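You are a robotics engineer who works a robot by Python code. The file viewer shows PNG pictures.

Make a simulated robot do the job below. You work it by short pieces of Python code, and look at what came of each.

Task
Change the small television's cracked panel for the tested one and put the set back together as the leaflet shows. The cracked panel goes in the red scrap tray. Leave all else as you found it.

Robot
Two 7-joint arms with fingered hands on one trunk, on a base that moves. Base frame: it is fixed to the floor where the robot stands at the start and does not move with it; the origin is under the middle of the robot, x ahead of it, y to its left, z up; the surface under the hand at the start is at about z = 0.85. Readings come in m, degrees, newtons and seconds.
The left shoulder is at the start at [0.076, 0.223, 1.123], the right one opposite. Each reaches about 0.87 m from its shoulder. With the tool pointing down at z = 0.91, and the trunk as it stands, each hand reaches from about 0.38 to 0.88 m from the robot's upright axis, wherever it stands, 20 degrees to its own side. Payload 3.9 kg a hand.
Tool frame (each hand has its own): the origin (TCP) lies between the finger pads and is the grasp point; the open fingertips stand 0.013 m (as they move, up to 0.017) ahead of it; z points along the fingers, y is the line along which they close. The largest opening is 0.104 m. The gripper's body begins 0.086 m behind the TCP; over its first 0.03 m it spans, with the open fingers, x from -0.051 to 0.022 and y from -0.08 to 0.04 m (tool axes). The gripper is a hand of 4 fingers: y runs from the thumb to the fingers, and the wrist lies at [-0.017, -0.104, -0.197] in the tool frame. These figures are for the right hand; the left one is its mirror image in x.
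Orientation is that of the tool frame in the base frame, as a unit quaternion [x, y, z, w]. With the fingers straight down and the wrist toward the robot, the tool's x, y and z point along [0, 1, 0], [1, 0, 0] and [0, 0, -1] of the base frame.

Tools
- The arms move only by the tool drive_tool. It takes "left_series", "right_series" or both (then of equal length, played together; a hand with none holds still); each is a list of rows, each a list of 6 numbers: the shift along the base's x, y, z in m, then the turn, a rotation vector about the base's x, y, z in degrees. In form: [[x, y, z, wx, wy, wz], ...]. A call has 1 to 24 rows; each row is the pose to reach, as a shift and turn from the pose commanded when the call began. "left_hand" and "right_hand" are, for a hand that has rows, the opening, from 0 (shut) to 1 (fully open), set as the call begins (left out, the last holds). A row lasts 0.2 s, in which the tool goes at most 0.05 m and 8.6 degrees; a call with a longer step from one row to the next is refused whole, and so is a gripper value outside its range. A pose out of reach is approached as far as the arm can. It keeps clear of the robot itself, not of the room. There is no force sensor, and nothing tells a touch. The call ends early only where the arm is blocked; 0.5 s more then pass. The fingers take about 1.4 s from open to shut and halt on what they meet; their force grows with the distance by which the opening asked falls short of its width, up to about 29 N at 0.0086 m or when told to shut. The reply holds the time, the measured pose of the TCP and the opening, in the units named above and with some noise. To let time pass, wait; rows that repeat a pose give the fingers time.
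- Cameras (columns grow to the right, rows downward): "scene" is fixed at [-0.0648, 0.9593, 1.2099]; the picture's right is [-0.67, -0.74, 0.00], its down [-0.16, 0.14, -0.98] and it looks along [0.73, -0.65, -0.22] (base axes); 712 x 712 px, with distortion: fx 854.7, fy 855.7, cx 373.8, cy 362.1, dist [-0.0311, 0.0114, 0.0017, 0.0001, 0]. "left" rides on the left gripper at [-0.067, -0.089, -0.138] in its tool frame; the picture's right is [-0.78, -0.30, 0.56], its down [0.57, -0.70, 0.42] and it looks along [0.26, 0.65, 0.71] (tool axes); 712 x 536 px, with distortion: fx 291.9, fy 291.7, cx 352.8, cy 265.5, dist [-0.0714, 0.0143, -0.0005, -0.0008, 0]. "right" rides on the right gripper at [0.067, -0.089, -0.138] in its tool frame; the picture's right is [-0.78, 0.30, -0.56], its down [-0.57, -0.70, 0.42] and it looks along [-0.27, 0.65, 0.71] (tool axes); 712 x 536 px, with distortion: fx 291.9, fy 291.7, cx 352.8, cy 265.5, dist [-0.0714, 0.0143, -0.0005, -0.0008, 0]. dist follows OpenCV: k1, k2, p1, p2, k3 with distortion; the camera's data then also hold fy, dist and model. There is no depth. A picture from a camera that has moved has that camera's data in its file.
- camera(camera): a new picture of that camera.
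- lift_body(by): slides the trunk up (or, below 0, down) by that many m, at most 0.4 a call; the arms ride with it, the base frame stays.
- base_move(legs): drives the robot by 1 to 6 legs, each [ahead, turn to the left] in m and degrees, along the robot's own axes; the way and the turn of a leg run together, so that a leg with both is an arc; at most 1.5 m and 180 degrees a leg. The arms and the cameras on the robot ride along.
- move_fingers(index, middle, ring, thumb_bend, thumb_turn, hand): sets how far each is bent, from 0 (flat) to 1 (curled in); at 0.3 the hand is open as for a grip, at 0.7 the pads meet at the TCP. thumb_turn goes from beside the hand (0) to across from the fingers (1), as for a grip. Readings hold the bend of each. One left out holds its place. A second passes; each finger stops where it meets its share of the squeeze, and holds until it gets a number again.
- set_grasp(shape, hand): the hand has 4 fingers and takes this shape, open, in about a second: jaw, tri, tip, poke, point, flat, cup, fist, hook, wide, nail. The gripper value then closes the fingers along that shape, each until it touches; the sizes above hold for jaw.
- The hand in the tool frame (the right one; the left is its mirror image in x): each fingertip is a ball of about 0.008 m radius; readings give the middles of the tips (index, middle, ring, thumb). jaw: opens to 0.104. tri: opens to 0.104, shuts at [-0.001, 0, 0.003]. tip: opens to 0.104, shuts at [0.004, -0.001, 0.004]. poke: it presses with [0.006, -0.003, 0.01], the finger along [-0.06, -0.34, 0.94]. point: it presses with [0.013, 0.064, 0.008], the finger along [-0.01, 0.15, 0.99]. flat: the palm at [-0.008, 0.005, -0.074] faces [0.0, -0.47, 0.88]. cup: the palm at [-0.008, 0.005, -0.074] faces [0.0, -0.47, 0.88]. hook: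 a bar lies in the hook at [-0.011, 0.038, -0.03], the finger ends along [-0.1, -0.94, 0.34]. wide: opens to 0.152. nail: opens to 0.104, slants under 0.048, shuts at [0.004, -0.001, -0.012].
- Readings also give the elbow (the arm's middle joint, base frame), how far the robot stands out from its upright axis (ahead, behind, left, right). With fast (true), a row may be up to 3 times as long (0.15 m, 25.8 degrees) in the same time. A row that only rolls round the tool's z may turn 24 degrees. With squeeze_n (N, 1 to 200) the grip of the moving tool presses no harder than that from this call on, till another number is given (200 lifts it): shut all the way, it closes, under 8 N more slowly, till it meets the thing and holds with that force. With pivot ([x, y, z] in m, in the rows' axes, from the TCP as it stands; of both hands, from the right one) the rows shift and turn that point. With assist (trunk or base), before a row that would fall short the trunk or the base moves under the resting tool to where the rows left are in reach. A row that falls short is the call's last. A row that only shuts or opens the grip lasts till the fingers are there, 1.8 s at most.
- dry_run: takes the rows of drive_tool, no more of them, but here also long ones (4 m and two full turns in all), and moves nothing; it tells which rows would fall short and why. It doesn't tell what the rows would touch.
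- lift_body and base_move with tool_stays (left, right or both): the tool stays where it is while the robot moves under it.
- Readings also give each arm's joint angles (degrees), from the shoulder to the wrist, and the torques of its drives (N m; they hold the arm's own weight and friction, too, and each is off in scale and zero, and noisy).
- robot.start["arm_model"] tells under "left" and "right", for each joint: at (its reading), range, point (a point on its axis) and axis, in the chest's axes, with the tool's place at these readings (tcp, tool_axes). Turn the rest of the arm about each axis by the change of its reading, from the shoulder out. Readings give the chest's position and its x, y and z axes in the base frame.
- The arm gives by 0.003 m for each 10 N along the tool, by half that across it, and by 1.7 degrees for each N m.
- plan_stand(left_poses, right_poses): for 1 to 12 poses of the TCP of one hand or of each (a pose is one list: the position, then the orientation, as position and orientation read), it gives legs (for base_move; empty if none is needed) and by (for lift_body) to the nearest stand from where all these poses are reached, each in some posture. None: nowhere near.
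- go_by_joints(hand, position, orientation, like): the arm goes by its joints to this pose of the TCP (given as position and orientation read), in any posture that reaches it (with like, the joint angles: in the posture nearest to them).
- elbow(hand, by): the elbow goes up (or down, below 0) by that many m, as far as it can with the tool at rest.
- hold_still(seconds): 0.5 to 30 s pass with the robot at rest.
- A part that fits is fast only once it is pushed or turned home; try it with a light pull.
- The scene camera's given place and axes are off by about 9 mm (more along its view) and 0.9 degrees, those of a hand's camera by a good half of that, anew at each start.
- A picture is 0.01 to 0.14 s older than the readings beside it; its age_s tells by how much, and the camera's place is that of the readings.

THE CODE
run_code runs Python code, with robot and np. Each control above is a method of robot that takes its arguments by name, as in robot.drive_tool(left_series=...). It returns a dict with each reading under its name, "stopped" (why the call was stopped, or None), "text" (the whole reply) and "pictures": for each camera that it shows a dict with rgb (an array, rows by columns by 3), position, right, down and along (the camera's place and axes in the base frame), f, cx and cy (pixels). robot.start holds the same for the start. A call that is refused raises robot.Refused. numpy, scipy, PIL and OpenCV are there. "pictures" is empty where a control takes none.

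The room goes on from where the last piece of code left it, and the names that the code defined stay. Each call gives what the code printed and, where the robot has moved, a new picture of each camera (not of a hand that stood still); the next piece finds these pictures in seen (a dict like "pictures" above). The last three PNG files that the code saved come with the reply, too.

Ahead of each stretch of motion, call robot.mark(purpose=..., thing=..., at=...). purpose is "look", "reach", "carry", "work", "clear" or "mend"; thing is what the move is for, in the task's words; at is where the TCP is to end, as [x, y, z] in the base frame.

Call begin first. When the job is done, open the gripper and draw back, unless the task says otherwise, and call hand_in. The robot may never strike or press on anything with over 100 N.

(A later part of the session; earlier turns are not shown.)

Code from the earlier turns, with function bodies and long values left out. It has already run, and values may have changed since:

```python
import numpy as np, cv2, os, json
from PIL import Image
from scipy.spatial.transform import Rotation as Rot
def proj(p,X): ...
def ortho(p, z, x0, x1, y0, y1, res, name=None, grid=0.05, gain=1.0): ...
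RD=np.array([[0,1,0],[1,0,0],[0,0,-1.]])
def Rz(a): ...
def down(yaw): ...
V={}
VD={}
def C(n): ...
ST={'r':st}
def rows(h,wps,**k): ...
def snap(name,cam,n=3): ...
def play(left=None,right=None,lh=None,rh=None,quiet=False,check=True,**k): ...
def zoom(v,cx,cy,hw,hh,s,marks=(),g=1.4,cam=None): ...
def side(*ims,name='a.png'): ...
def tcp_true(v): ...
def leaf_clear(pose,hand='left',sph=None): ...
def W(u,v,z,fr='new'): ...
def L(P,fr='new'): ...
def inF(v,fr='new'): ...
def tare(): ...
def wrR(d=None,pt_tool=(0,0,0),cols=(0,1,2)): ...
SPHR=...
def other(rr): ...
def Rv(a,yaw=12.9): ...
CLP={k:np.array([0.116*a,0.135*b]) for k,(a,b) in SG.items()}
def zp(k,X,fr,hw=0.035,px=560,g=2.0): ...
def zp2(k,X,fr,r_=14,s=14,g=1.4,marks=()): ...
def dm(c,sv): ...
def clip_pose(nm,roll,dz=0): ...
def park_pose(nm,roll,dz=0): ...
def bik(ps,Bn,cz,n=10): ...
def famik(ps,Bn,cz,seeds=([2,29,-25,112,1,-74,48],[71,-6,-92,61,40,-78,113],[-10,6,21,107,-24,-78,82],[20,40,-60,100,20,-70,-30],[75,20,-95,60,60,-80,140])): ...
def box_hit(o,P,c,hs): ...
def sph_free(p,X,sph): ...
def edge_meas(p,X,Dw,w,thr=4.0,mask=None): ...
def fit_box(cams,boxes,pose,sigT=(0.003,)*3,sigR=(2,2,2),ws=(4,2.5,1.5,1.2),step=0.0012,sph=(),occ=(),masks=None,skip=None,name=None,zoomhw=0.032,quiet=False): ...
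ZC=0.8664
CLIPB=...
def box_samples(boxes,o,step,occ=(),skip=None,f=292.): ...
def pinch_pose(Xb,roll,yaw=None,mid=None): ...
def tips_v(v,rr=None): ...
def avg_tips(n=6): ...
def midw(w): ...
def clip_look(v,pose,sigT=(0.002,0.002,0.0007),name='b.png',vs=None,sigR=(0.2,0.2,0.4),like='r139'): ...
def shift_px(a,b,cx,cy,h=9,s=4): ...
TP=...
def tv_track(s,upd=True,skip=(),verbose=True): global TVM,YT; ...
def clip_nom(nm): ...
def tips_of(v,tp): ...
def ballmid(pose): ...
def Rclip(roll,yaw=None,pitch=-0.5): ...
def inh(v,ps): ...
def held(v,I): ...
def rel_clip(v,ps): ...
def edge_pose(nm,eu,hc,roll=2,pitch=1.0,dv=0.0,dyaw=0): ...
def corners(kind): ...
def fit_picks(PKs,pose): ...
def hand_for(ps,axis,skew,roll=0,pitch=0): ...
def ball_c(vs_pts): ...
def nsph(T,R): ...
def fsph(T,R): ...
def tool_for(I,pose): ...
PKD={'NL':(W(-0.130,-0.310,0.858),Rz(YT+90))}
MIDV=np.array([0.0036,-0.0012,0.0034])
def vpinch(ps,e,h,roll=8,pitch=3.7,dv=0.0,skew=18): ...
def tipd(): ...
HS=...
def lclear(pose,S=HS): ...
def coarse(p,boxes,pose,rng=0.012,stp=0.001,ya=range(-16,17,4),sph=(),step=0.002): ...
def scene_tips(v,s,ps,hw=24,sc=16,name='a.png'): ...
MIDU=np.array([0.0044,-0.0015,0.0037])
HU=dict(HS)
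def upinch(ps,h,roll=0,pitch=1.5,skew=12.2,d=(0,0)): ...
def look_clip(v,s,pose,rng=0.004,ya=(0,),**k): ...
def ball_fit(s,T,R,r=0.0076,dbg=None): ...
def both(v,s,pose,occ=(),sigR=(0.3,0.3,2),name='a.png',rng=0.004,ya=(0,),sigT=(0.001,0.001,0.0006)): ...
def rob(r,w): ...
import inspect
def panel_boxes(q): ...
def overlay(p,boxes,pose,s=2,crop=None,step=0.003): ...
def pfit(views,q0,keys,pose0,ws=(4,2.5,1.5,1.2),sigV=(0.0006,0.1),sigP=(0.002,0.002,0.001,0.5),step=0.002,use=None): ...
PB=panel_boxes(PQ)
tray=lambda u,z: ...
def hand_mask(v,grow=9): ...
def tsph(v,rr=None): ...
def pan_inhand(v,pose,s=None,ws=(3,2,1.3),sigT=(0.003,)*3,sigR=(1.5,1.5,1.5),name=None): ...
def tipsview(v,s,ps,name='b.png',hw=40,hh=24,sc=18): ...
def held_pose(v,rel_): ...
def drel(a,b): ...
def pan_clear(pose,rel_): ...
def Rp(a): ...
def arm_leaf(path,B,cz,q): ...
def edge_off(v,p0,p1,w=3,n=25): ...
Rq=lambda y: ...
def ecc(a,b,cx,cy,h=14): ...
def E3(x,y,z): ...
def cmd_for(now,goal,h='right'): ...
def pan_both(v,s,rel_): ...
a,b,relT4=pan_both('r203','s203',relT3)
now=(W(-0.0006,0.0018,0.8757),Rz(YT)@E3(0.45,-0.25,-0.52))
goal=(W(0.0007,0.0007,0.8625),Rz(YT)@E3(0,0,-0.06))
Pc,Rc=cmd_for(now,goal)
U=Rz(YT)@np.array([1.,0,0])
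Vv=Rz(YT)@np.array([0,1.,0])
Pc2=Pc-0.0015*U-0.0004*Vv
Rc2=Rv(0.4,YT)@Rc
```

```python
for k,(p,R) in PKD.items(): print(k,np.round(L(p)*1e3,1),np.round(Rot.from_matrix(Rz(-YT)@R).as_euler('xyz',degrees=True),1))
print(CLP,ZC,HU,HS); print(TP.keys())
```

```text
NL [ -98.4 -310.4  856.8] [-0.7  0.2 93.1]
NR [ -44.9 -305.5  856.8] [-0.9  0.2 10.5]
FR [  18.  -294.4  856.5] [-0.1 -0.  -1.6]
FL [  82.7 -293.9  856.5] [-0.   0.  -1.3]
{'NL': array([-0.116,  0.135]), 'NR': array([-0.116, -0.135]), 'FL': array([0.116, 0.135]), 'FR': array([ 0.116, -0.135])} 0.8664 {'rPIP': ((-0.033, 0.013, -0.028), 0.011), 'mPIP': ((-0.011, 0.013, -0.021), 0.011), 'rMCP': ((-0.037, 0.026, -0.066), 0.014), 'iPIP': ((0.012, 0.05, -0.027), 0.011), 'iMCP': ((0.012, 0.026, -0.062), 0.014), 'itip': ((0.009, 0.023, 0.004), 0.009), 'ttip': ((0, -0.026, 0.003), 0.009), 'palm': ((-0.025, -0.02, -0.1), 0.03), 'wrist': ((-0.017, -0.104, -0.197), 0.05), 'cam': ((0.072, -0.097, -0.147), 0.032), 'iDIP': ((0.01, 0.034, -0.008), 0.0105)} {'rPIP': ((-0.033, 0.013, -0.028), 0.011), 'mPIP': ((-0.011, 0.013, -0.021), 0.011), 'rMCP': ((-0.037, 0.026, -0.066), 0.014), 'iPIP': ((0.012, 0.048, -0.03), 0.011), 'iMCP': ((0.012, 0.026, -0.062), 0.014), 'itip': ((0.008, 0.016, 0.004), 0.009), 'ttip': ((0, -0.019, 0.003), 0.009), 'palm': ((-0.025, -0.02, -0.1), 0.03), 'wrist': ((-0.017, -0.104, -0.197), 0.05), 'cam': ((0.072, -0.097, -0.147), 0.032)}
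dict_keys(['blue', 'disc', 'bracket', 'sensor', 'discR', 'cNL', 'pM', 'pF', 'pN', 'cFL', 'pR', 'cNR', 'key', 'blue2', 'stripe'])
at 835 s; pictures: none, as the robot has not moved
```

```python
print(MIDU,MIDV)
for v in ['r170','r171','r172','r173','r174','r175','r176','r177','r178','r179','r180','r181','r182','r183','r184','r185','r186']:
    p,R=V[v]['tcp']; print(v,np.round(L(p)*1e3,1),np.round(Rot.from_matrix((Rz(-YT)@R)@RD.T).as_euler('xyz',degrees=True),1))
ims=[zoom(v,350,335,80,80,2.9,g=1.6) for v in ['r176','r177','r178','r179']]; ims2=[zoom(v,350,335,80,80,2.9,g=1.6) for v in ['r183','r184','r185','r186']]
Image.fromarray(np.vstack([np.hstack(ims),np.hstack(ims2)])).save('a.png')
ims=[zoom(v,350,335,80,80,2.9,g=1.6) for v in ['r162','r163','r164','r165']]; ims2=[zoom(v,350,335,80,80,2.9,g=1.6) for v in ['r166','r167','r168','r169']]
Image.fromarray(np.vstack([np.hstack(ims),np.hstack(ims2)])).save('b.png')
```

```text
[ 0.0044 -0.0015  0.0037] [ 0.0036 -0.0012  0.0034]
r170 [ 129.8 -123.3  891.2] [-13.7  -6.5  76. ]
r171 [ 127.2 -123.3  881.4] [-13.7  -6.7  75.8]
r172 [ 128.8 -122.7  880.3] [-13.9  -6.7  75.8]
r173 [ 128.8 -121.7  885.9] [-14.   -6.7  75.9]
r174 [  81.7 -181.6  873.4] [-5.7 -1.7 78.3]
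r175 [  52.6 -191.5  875.9] [-6.  -1.7 78.2]
r176 [ 116.6 -141.   890.8] [  0.3  -1.5 -12.1]
r177 [ 116.  -140.6  877.9] [  0.4  -1.5 -12.1]
r178 [ 115.9 -140.6  877.3] [  0.4  -1.6 -12.1]
r179 [ 115.3 -140.3  879. ] [  0.4  -1.6 -12.1]
r180 [  16.7 -300.4  870.7] [  1.4  -2.2 -12.9]
r181 [  15.4 -300.8  899.5] [  1.5  -2.4 -13. ]
r182 [116.1 130.4 892.5] [  0.4  -1.6 -11.9]
r183 [115.7 129.7 876.9] [  0.4  -1.6 -11.9]
r184 [115.4 130.2 876.7] [  0.4  -1.4 -11.8]
r185 [117.  130.6 882.2] [  0.2  -1.5 -12.2]
r186 [  78.4 -299.1  870.5] [  0.5  -1.6 -13. ]
at 835 s; pictures: a.png, b.png
```

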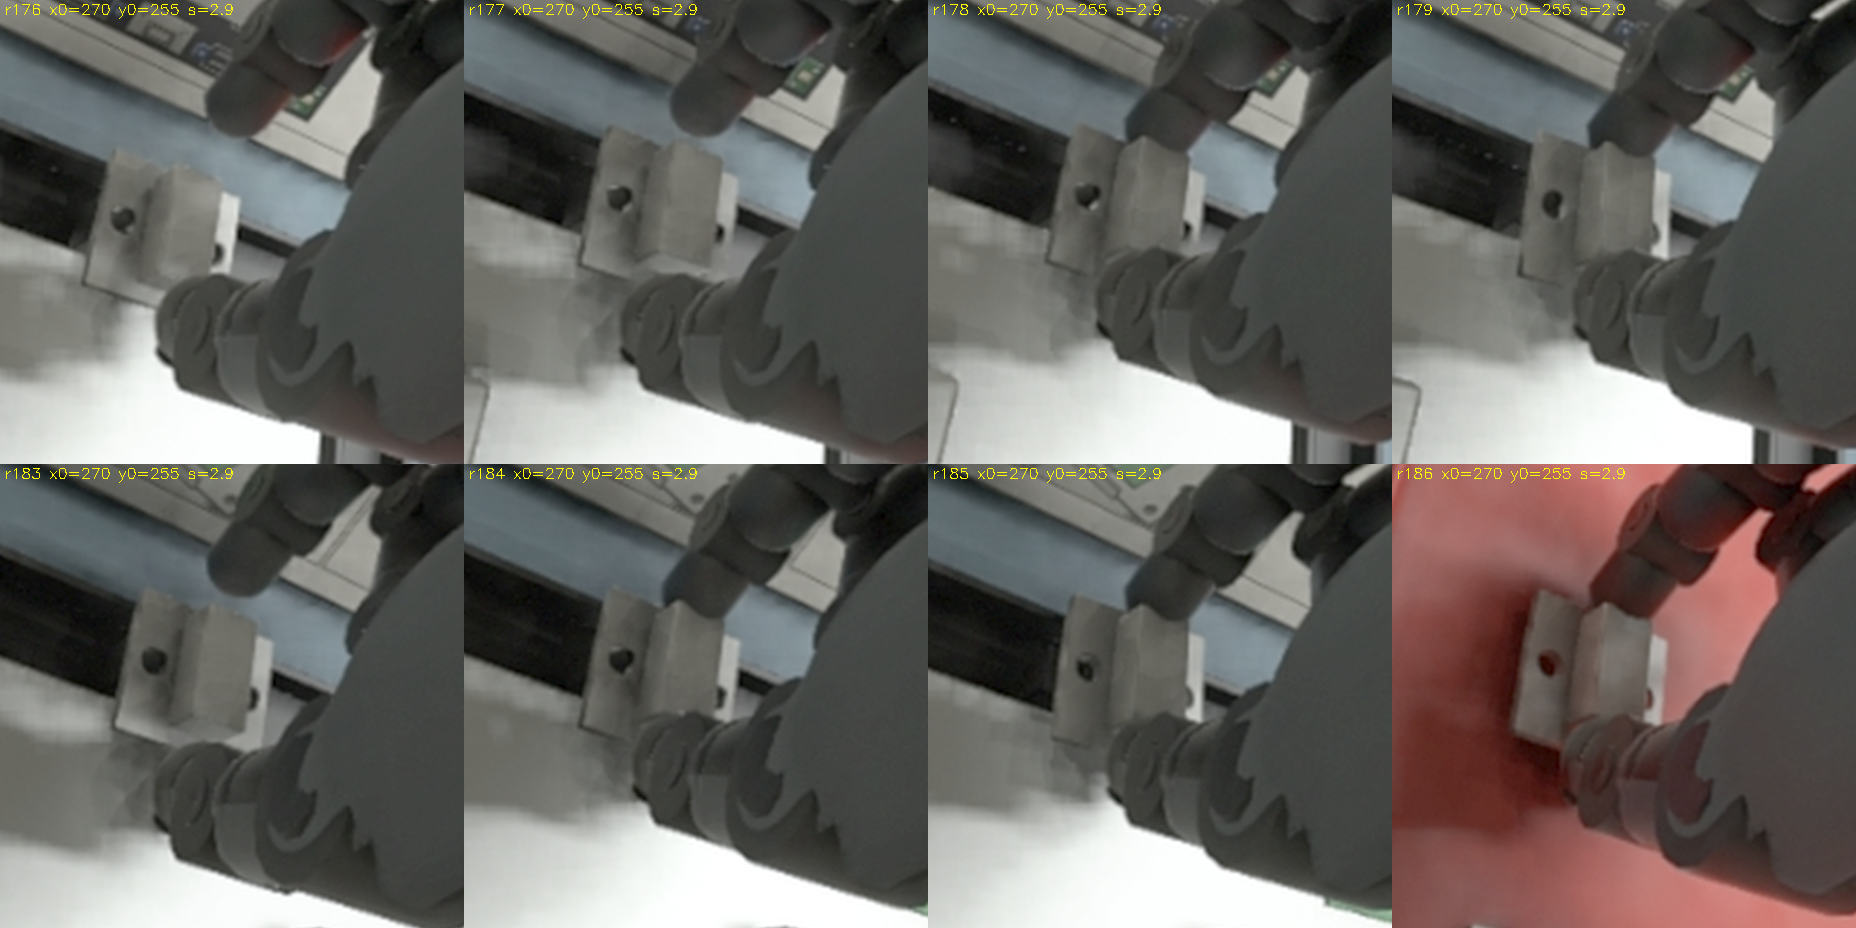

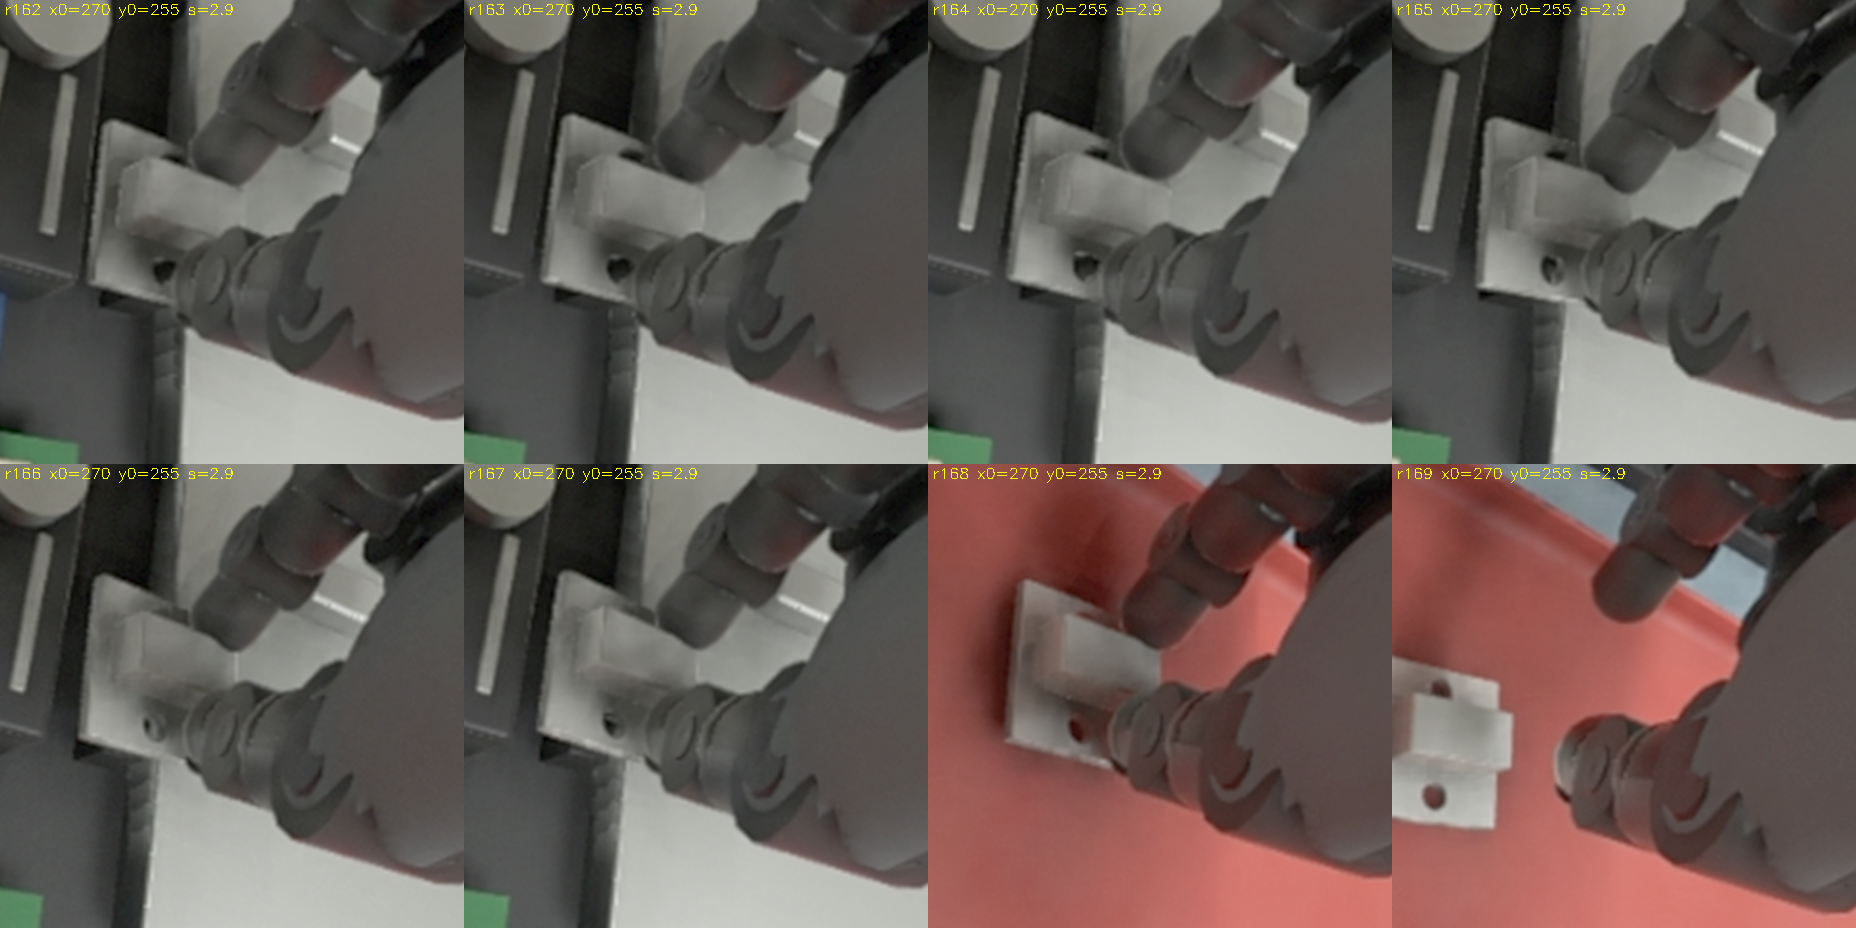

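```python
robot.mark(purpose='work',thing='tested panel',at=[round(float(x),4) for x in Pc2])
play(right=[(Pc2+[0,0,-0.0018],Rc2)]); print(np.round(wrR(),1))
Pfl,Rfl=upinch(PKD['FL'],0.0072)
robot.mark(purpose='clear',thing='tested panel',at=[round(float(x),3) for x in Pfl+[0,0,0.045]])
wps=[(Pc2+[0,0,0.002],Rc2,0.002),(Pc2+[0,0,0.03],Rc2,0.014),(W(0.02,-0.08,0.925),down(YT-4),0.035),(W(0.07,-0.27,0.925),Rfl),(Pfl+[0,0,0.045],Rfl,0.02)]
path=rows('right',wps,v=0.045,rnd=0.7); print(len(path),min(leaf_clear(p,'right',SPHR) for p in path))
play(right=path,rh=0.62)
robot.mark(purpose='reach',thing='far-left clip',at=[round(float(x),4) for x in Pfl])
rr=other(robot.set_grasp(shape='tip',hand='right'))
snap('r206','right',3); snap('s206','scene',5); tv_track('s206'); U=Rz(YT)@np.array([1.,0,0]); Vv=Rz(YT)@np.array([0,1.,0])
b=fit_box([C('s206')],PB,(W(0,0,0.8636),Rz(YT)),sigT=(0.002,0.002,0.002),sigR=(1,1,1),ws=(3,2,1.3),step=0.003); print('scene',np.round(L(b[0])*1e3,1),np.round(Rot.from_matrix(Rz(-YT)@b[1]).as_euler('xyz',degrees=True),2))
b=fit_box([inF('s187','new2')],PB,(np.array([0,0,0.8636]),Rz(0)),sigT=(0.002,0.002,0.002),sigR=(1,1,1),ws=(3,2,1.3),step=0.003); print('cracked',np.round(b[0]*1e3,1),np.round(Rot.from_matrix(b[1]).as_euler('xyz',degrees=True),2))
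Image.fromarray(np.vstack([zoom('s187',430,455,190,70,4,g=1.4),zoom('s206',430,455,190,70,4,g=1.4)])).save('a.png')
pFL,tt=clip_look('r206',PKD['FL'],sigR=(0.2,0.2,2)); print(np.round(L(pFL[0])*1e3,1),np.round(L(PKD['FL'][0])*1e3,1))
```

```text
right p [0.6927 0.188  0.8782] err mm [-0.1 -0.6  4.4] deg [-0.19 -0.29 -0.13] w 0.0355 q [13.5, 59.4, -46.3, 118.2, 12.0, -70.9, 78.3] tq [9.12, 8.59, 8.06, 2.7, -1.26, -0.26, -0.15]
t 835.7 stopped None chest [0.1153, 0.172, 1.269]
[-0.1  2.2  6.8  0.   0.   0. ]
14 0.03507590276676116
right p [ 0.8274 -0.0894  0.9111] err mm [ 2.3  0.2 -1.3] deg [ 0.25 -0.15  0.02] w 0.0662 q [-9.1, 84.6, -20.6, 100.7, 37.0, -39.7, 70.5] tq [9.14, 13.63, 9.59, -0.64, -1.18, 0.28, 0.0]
t 839.5 stopped None chest [0.1162, 0.1733, 1.2703]
set moved mm [-12.33  -6.6 ] deg -3.253 n 10 med 0.29 max 0.84
d mm [-1.06  0.13  0.05] deg [-0.08  0.12  0.07] sd [0.78 1.12 0.46 0.04 0.06 0.09] n/med [(970, 0.19)]
scene [-1.100e+00  1.000e-01  8.637e+02] [-0.08  0.12  0.07]
d mm [0.41 0.87 0.04] deg [-0.08  0.1  -0.04] sd [0.8  1.16 0.47 0.04 0.06 0.09] n/med [(965, 0.18)]
cracked [4.000e-01 9.000e-01 8.636e+02] [-0.08  0.1  -0.04]
d mm [ 0.2  -0.51 -0.62] deg [-0.02 -0.    0.44] sd [0.24 0.29 0.6  0.19 0.2  0.61] n/med [(201, 0.32)]
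tips in clip frame mm [[61.7, -5.2, 55.0], [-55.0, 9.2, 52.9]]
[  82.9 -293.5  855.8] [  82.8 -293.   856.5]
at 840 s; pictures: scene, right, a.png, b.png
```

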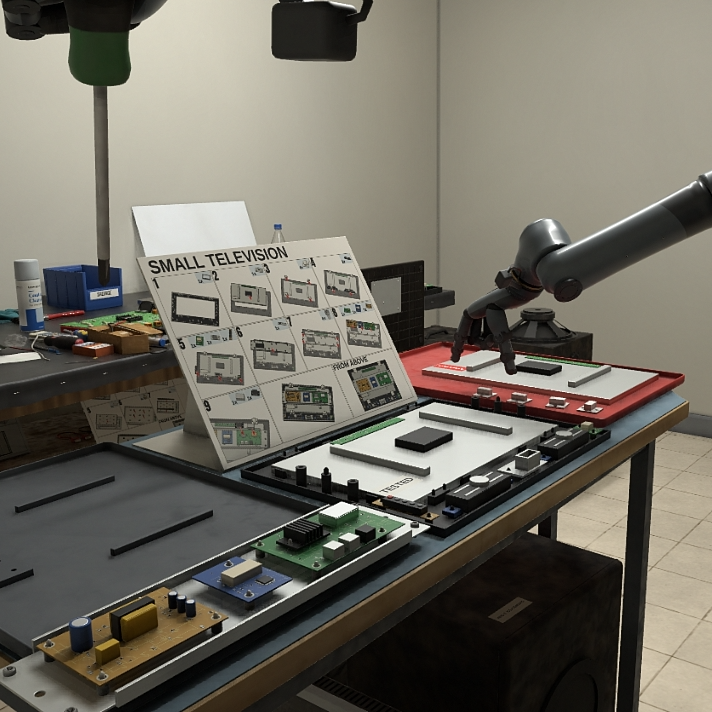

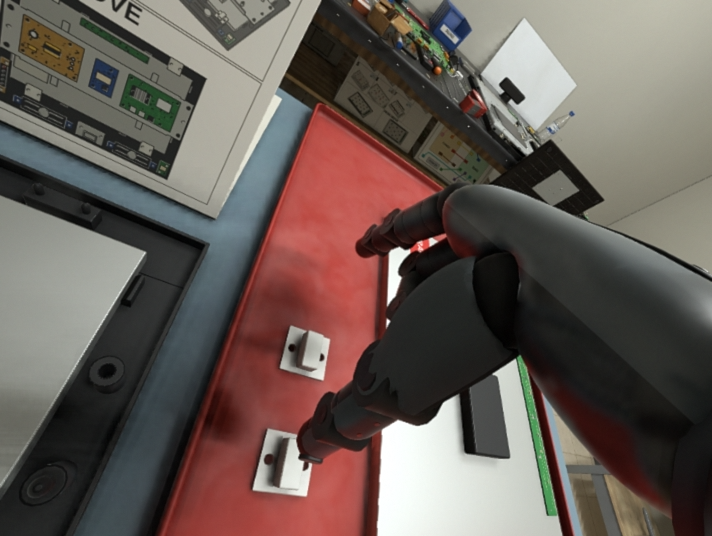

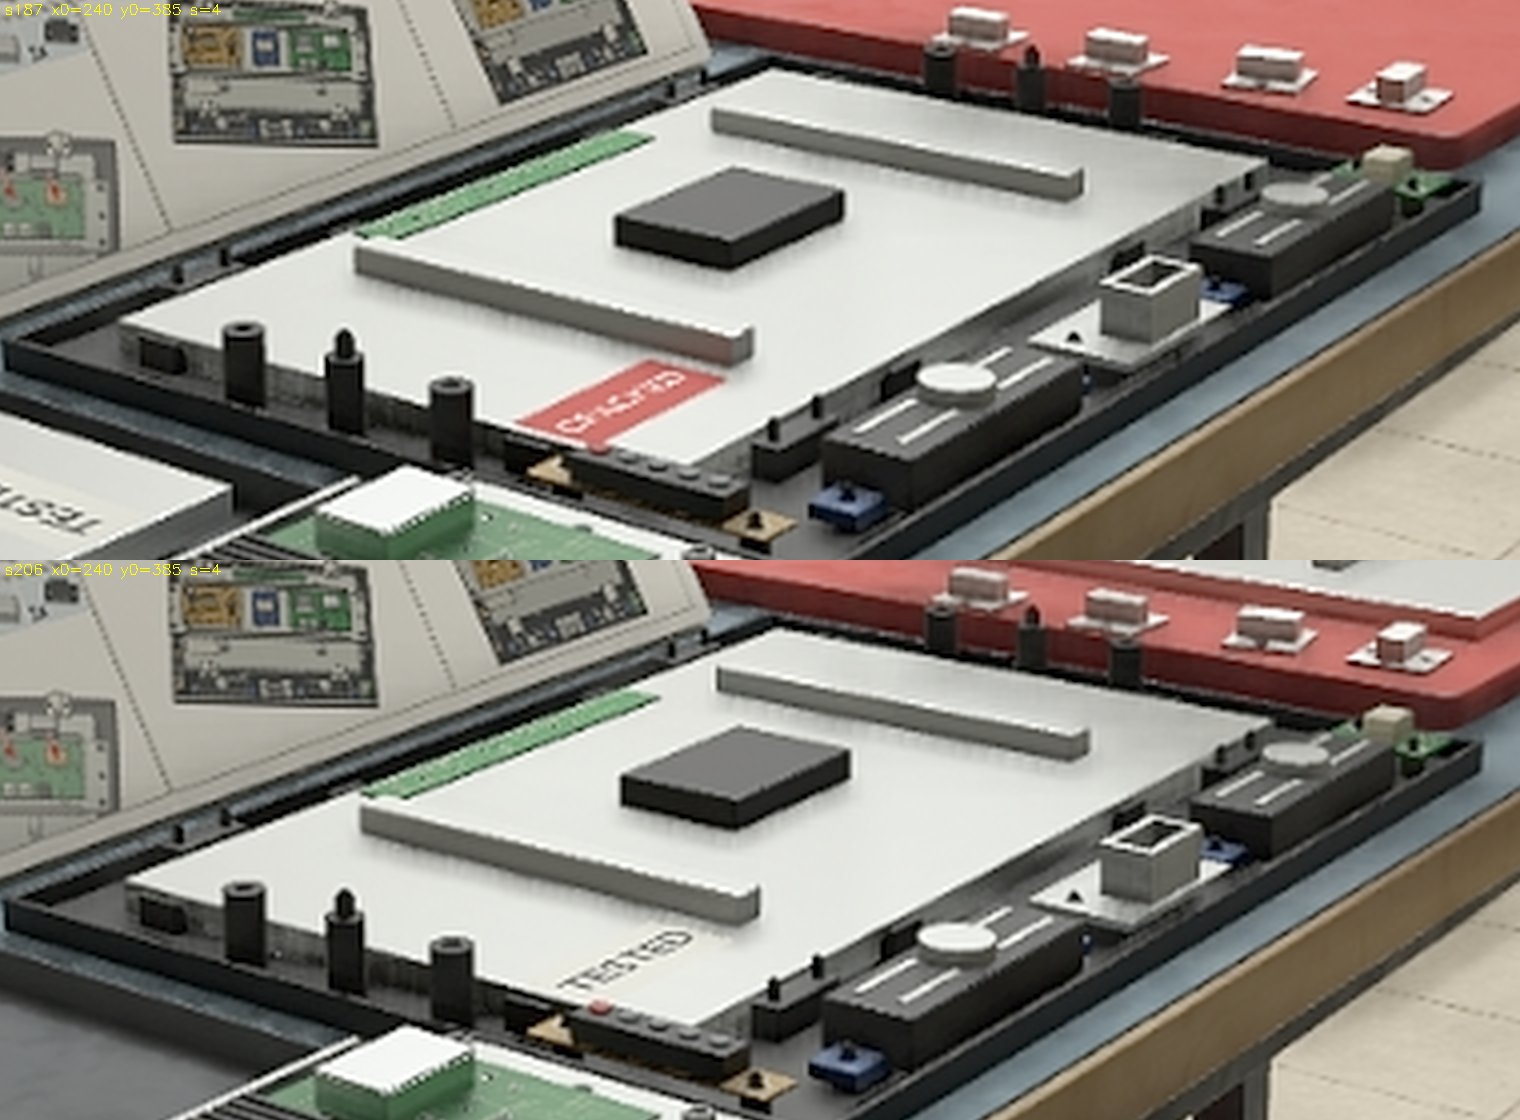

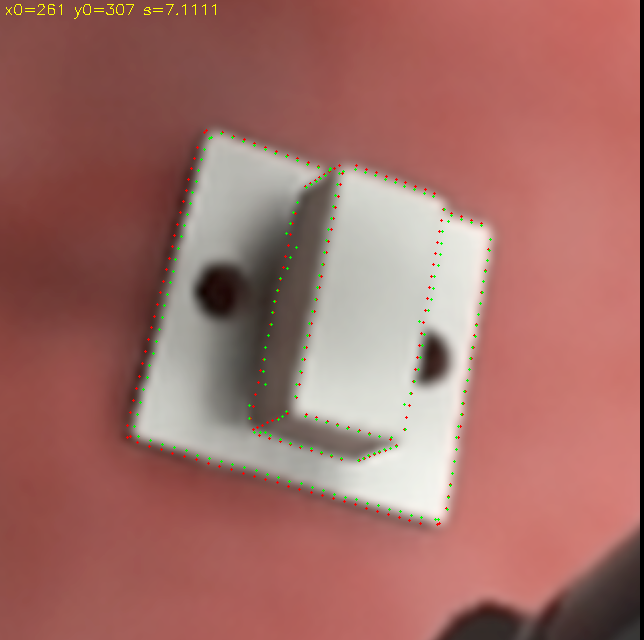

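```python
Pfl,Rfl=upinch(PKD['FL'],0.0064,d=(-0.0008,0))
play(right=rows('right',[(Pfl+[0,0,0.02],Rfl,0.007),(Pfl+[0,0,0.004],Rfl,0.008),(Pfl,Rfl,0.004)]),rh=0.30)
snap('r207','right',3); snap('s207','scene',4); tare()
pS,tt=both('r207','s207',PKD['FL'])
```

```text
right p [ 0.8246 -0.0888  0.8677] err mm [0.3 0.9 1.1] deg [ 0.17 -0.23  0.01] w 0.0303 q [-5.8, 78.0, -25.4, 95.5, 31.2, -38.0, 70.8] tq [7.33, 12.7, 6.75, 0.02, -0.64, 0.19, -0.11]
t 842.5 stopped None chest [0.1162, 0.1729, 1.2701]
hand shift mm [ 1.1  0.2 -0.6] tips seen [ 0.3  0.3 -0.6] 32 0.06 | clip [ 0.0831 -0.2928  0.8565] yaw -1.3
tips in clip frame mm [[26.3, 0.9, 7.3], [-21.5, 1.0, 7.2]]
at 843 s; pictures: scene, right, b.png, a.png
```

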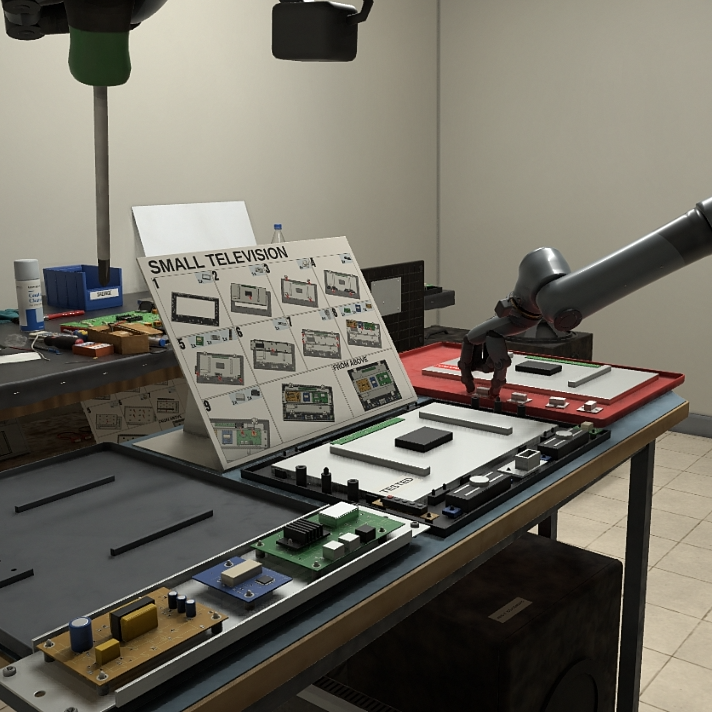

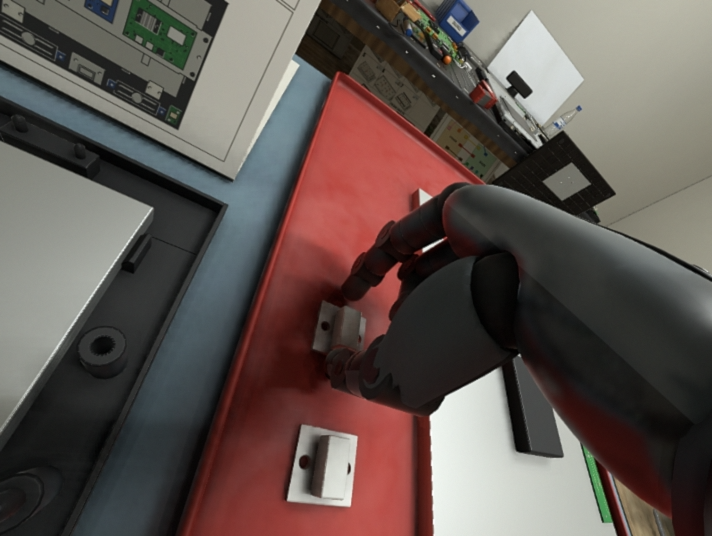

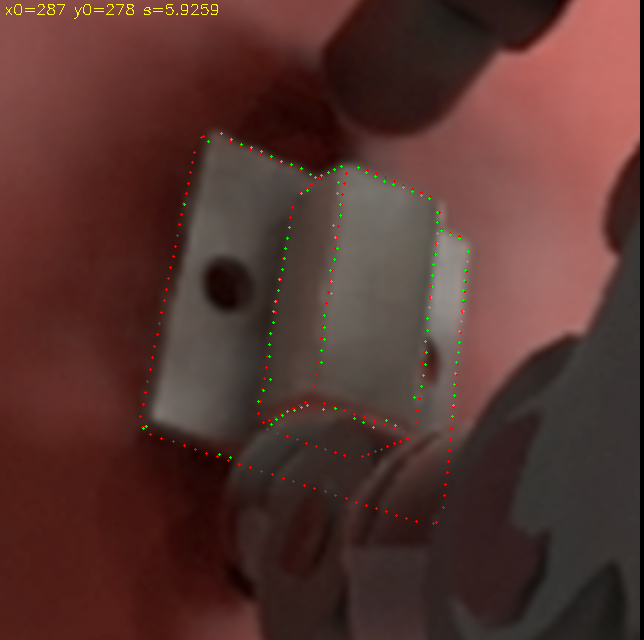

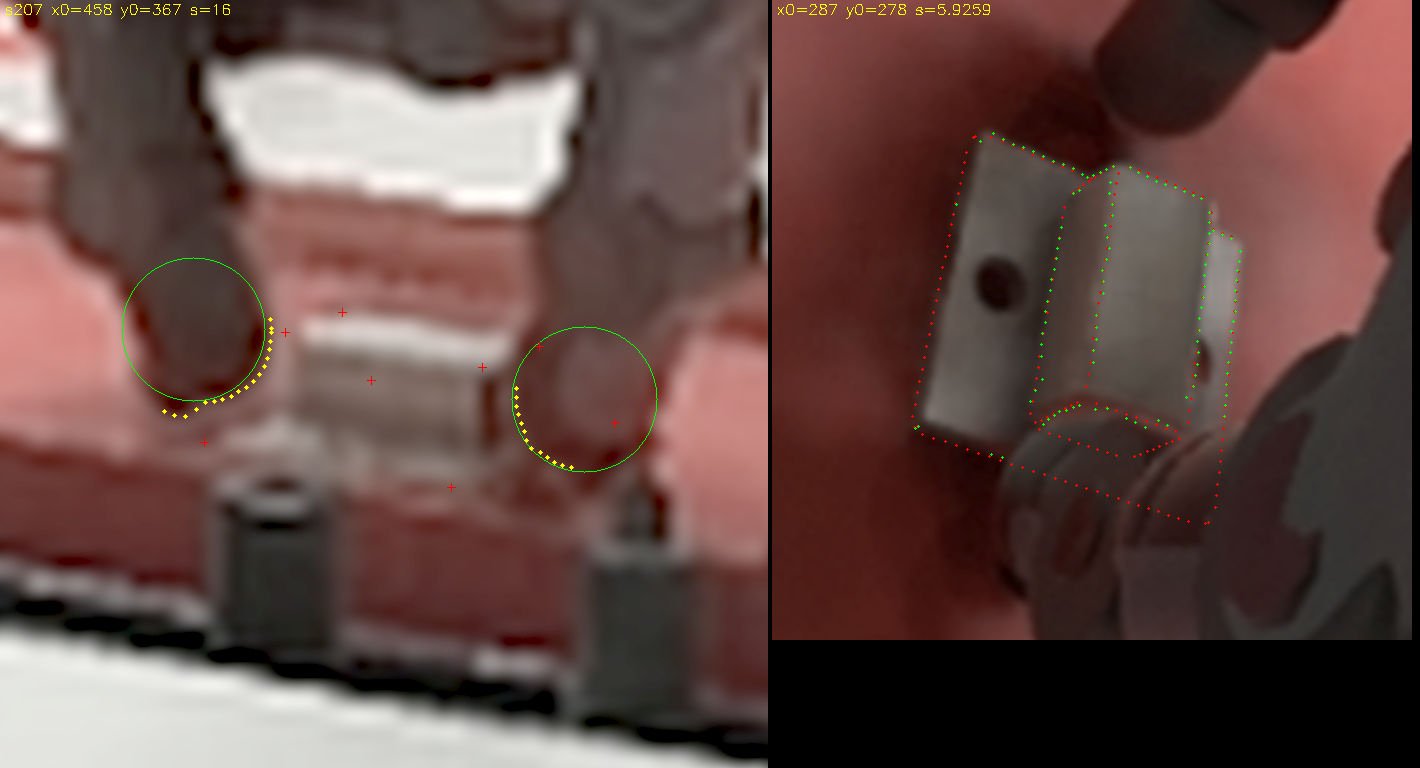

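```python
play(right=[(Pfl,Rfl)]*2,rh=0.0,squeeze_n=7)
print(tipd(),ST['r']['right_fingertips'],ST['r']['right_bend'],np.round(wrR(),1))
snap('r208','right',3); snap('s208','scene',3)
pS,tt=both('r208','s208',PKD['FL'],ya=(-4,0,4),sigR=(1,1,3))
```

```text
right p [ 0.8239 -0.0886  0.8678] err mm [-0.4  1.1  1.2] deg [ 0.42  0.   -0.31] w 0.017 q [-5.8, 78.2, -25.4, 95.7, 31.4, -38.1, 70.8] tq [7.55, 13.43, 8.16, -1.12, -1.12, 0.13, -0.08]
t 844.3 stopped None chest [0.1154, 0.1727, 1.2707]
34.5 [[0.0075, 0.015, 0.0046], [-0.0114, -0.0025, -0.0539], [-0.03, -0.0068, -0.0612], [-0.0008, -0.0184, 0.002]] [0.64, 0.98, 0.99, 0.64, 1.0] [-3.4  1.4 -0.3  0.   0.   0. ]
hand shift mm [-0.1 -1.7 -0.9] tips seen [-1.4 -0.6 -0.7] 22 0.21 | clip [ 0.0827 -0.2931  0.8566] yaw 2.5
tips in clip frame mm [[16.7, 0.4, 6.5], [-17.8, 1.7, 8.2]]
at 844 s; pictures: scene, right, b.png, a.png
```

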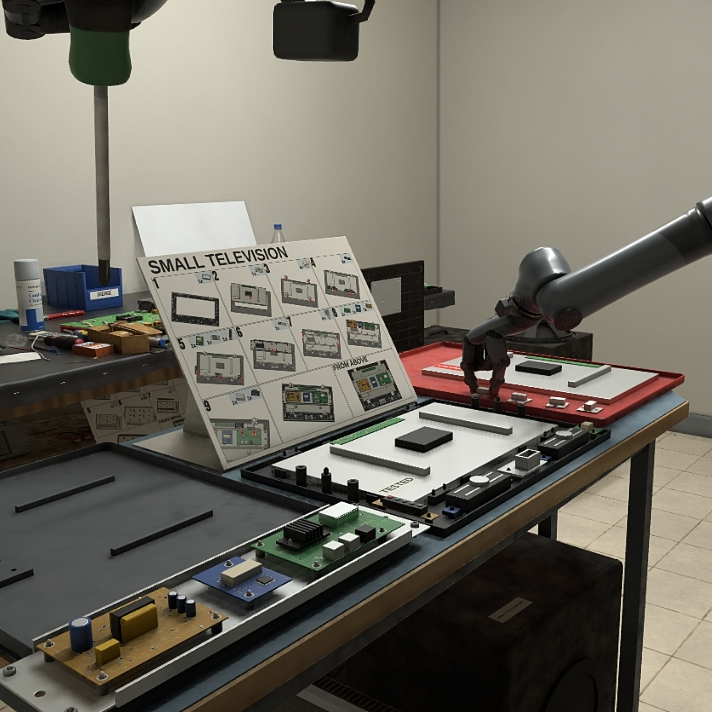

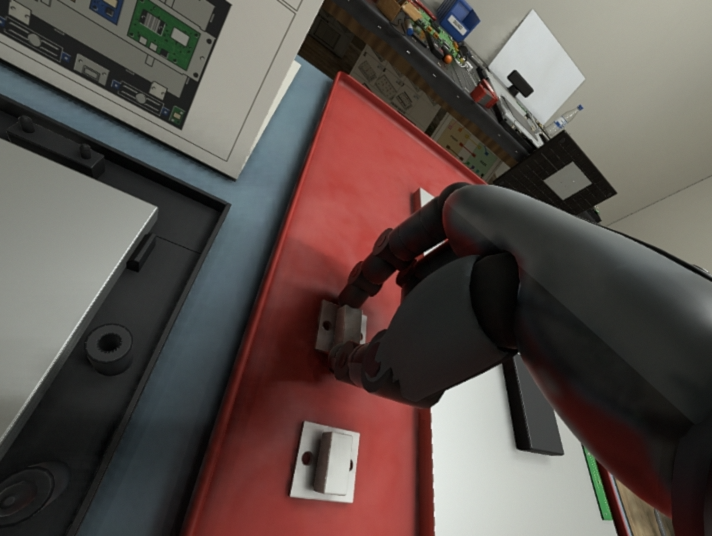

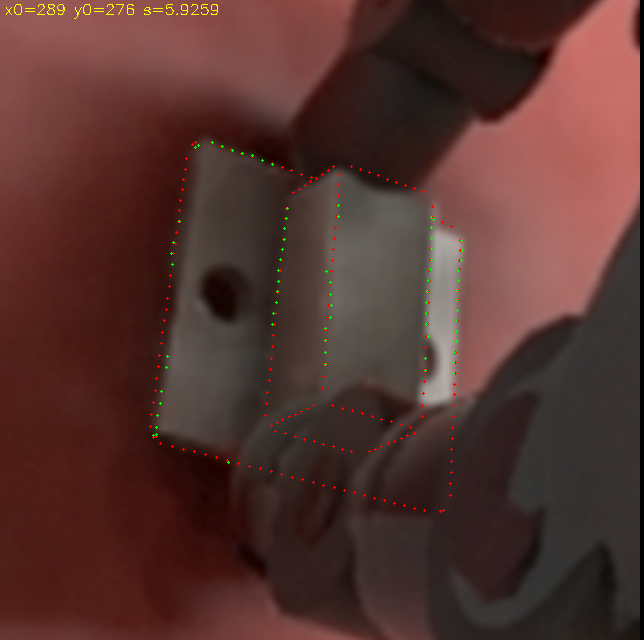

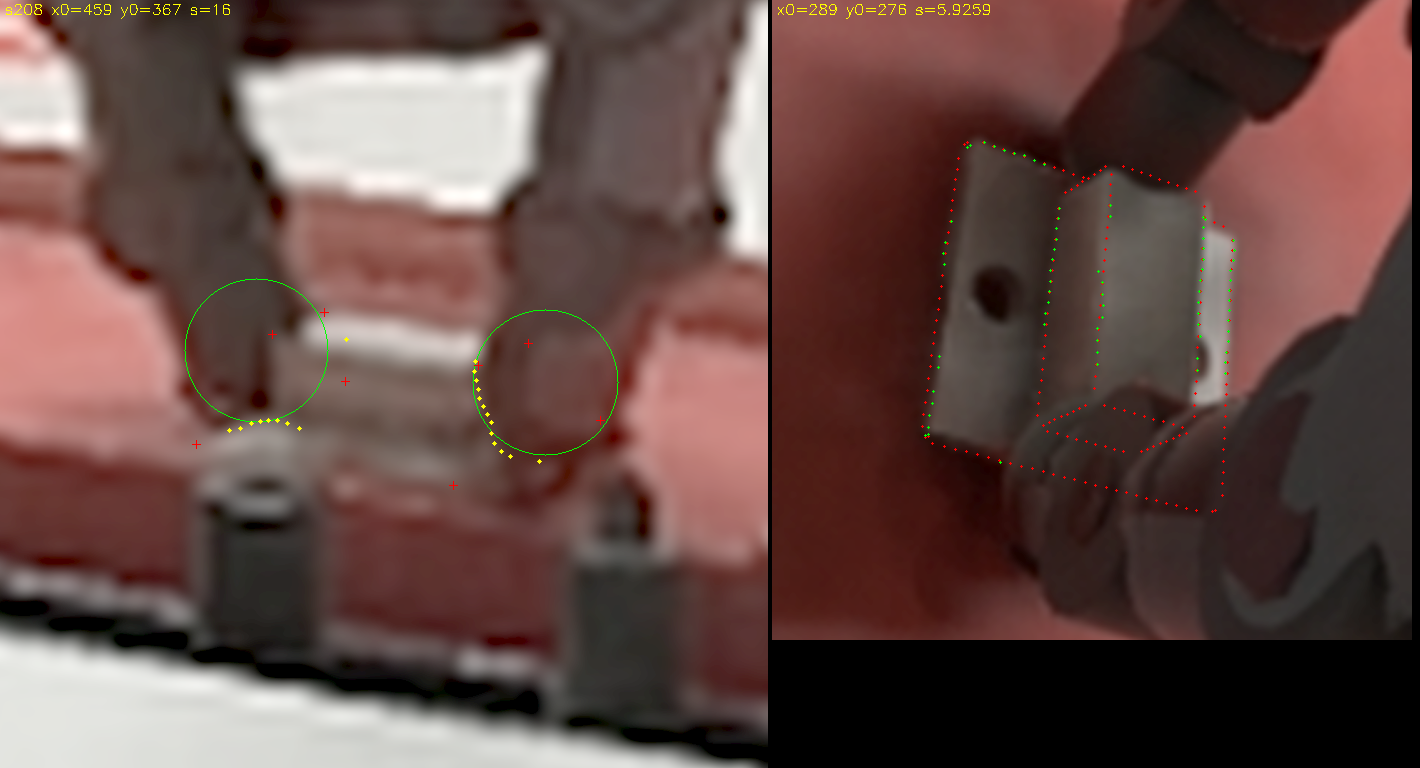

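```python
I=inh('r208',pS); print(np.round(I[0]*1e3,1),np.round(Rot.from_matrix(I[1].T@RD.T@np.eye(3)).as_euler('xyz',degrees=True),1))
def seat(nm,dz=0,du=0,dv=0,tilt=0): p,R=clip_nom(nm); return (p+du*U+dv*Vv+[0,0,dz],Rv(tilt,YT)@R)
# level in hand as it lay on the tray floor
I=inh('r208',(pS[0],Rz(np.degrees(np.arctan2(pS[1][1,0],pS[1][0,0])))))
Ph=tool_for(I,seat('FL',0.0125,du=-0.0005)); Pe=tool_for(I,seat('FL')); print(np.round(L(Pe[0])*1e3,1),lclear(Ph,HS),lclear(Pe,HS),lclear(Pe,HU),lclear(V['r184']['tcp'],HS))
robot.mark(purpose='carry',thing='far-left clip',at=[round(float(x),4) for x in Pe[0]])
wps=[(Pfl+[0,0,0.02],Rfl,0.008),(W(0.08,-0.26,0.912),Rfl,0.025),(W(0.085,-0.15,0.918),Ph[1]),(W(0.10,0.08,0.915),Ph[1]),(Ph[0]+[0,0,0.012]-0.002*U,Ph[1],0.02),(Ph[0],Ph[1],0.006)]
path=rows('right',wps,v=0.045,rnd=0.7); print(len(path),[lclear(p,HS)[1] for p in path])
play(right=path)
print(tipd()); snap('r209','right',4); snap('s209','scene',4); tare()
side(zoom('r209',335,335,60,60,7,g=2.4),zoom('s209',*np.round(proj(C('s209'),seat('FL',0.01)[0])).astype(int),30,30,14,g=1.8),name='a.png')
```

```text
[ 2.5 -1.1 10.7] [  0.5  -1.5 -16.1]
[116.4 132.4 877.4] ('iPIP', np.float64(11.2)) ('iPIP', np.float64(5.3)) ('iPIP', np.float64(2.2)) ('iPIP', np.float64(6.1))
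18 [np.float64(89.5), np.float64(91.0), np.float64(89.1), np.float64(79.1), np.float64(63.6), np.float64(51.4), np.float64(50.6), np.float64(48.6), np.float64(45.8), np.float64(43.0), np.float64(40.2), np.float64(37.3), np.float64(32.4), np.float64(26.1), np.float64(19.9), np.float64(15.5), np.float64(12.6), np.float64(11.2)]
right p [0.7878 0.3401 0.8903] err mm [2.4 0.3 0.4] deg [-0.15 -0.03  0.09] w 0.0169 q [41.7, 30.9, -53.6, 80.6, 13.1, -80.4, 87.4] tq [17.51, 3.99, 7.64, 4.6, -1.6, 0.2, 0.06]
t 848.2 stopped None chest [0.1167, 0.1734, 1.2713]
35.6
at 848 s; pictures: scene, right, a.png
```

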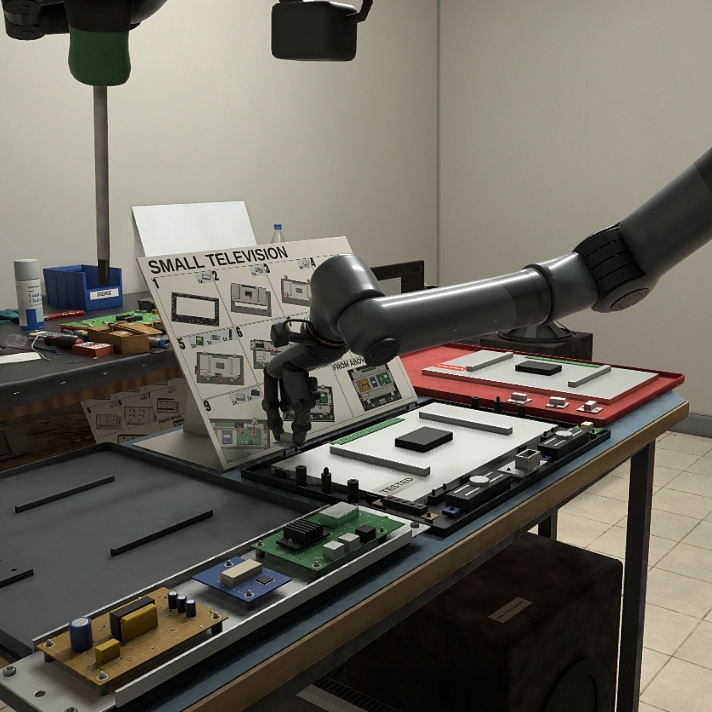

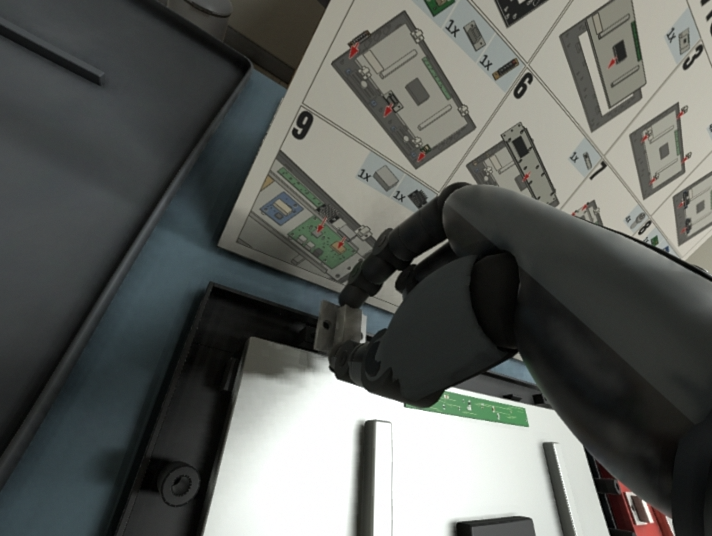

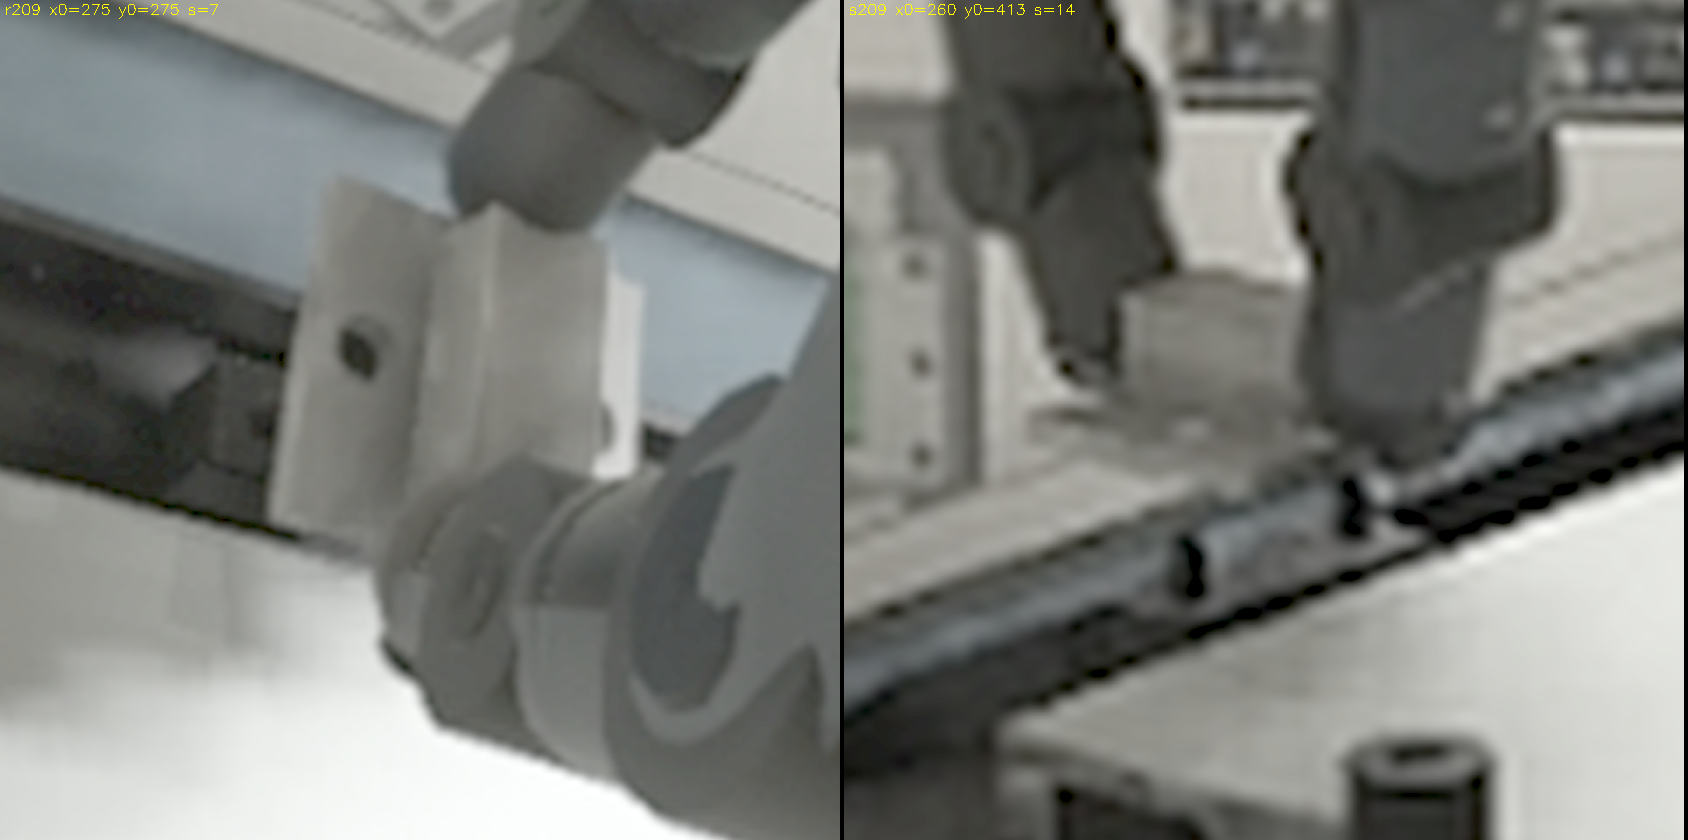

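```python
BLK=[(np.array([0,0,-0.005]),np.array([0.005,0.016,0.005]))]
def ring(c,R,r,n=40): a=np.linspace(0,2*np.pi,n,endpoint=False); return c+np.c_[r*np.cos(a),r*np.sin(a),0*a]@R.T
def draw(v,c_,hw,sc,sets,g=2.4):
    c_=np.round(c_).astype(int); im=zoom(v,*c_,hw,hw,sc,g=g)
    for X,col in sets:
        for q in (proj(C(v),X)-(c_-hw)+.5)*sc:
            if abs(q[0])<5e3 and abs(q[1])<5e3: cv2.circle(im,(int(q[0]),int(q[1])),1,col,-1)
    return im
def model_pts(v,boxes,ps,step=0.0012): S,_,_=box_samples(boxes,ps[1].T@(C(v)['position']-ps[0]),step); return ps[0]+S@ps[1].T
def seat_pts(v,nm,off=np.zeros(3)):
    p,R=clip_nom(nm); p=p+off; p=p+[0,0,-0.0025]; X=[model_pts(v,BLK,(p,R))]
    for s_ in(1,-1): c=p+R@[0,s_*0.011,0]; X+=[ring(c,R,0.0021,14),ring(c+[0,0,0.005],R,0.0021,14),ring(c+[0,0,0.0065],R,0.0005,5)]
    return np.vstack(X)
def clip_pts(v,ps): return np.vstack([model_pts(v,CLIPB,ps)]+[ring(ps[0]+ps[1]@[0,s_*0.011,0],ps[1],0.0025,20) for s_ in(1,-1)])
def gcam(v,g=2.0):
    p=dict(C(v)); p['f32']=255*(p.get('f32',p['rgb']).astype(np.float32)/255)**(1/g); return p
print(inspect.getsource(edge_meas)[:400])
VD['r209']=np.zeros(6); pt,Rt=tcp_true('r209'); pH=fit_box([gcam('r209')],CLIPB,(pt+Rt@I[0],Rt@I[1]),sigT=(0.001,0.001,0.001),sigR=(3,3,3),sph=fsph(tips_v('r209'),Rt))
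print(np.round(L(pH[0])*1e3,1),np.round(Rot.from_matrix(Rz(-YT)@pH[1]).as_euler('xyz',degrees=True),1),np.round((tips_v('r209')[[0,3]]-pH[0])@pH[1]*1e3,1))
side(draw('r209',(335,335),45,10,[(clip_pts('r209',pH),(255,0,0)),(seat_pts('r209','FL'),(0,255,0))]),draw('s209',proj(C('s209'),seat('FL',0.01)[0]),22,20,[(clip_pts('s209',pH),(255,0,0)),(seat_pts('s209','FL'),(0,255,0))],g=1.8),name='a.png')
```

```text
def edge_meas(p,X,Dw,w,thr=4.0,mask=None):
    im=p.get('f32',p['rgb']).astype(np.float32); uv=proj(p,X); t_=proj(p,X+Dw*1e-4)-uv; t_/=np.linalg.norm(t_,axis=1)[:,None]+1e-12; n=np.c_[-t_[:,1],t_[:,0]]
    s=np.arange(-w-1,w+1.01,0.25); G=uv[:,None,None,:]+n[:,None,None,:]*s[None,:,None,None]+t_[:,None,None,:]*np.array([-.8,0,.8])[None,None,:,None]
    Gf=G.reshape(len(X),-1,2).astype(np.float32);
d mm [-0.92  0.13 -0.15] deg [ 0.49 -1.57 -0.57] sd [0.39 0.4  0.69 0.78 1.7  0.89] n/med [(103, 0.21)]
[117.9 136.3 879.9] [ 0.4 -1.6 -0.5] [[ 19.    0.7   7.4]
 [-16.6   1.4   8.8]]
at 848 s; pictures: a.png
```

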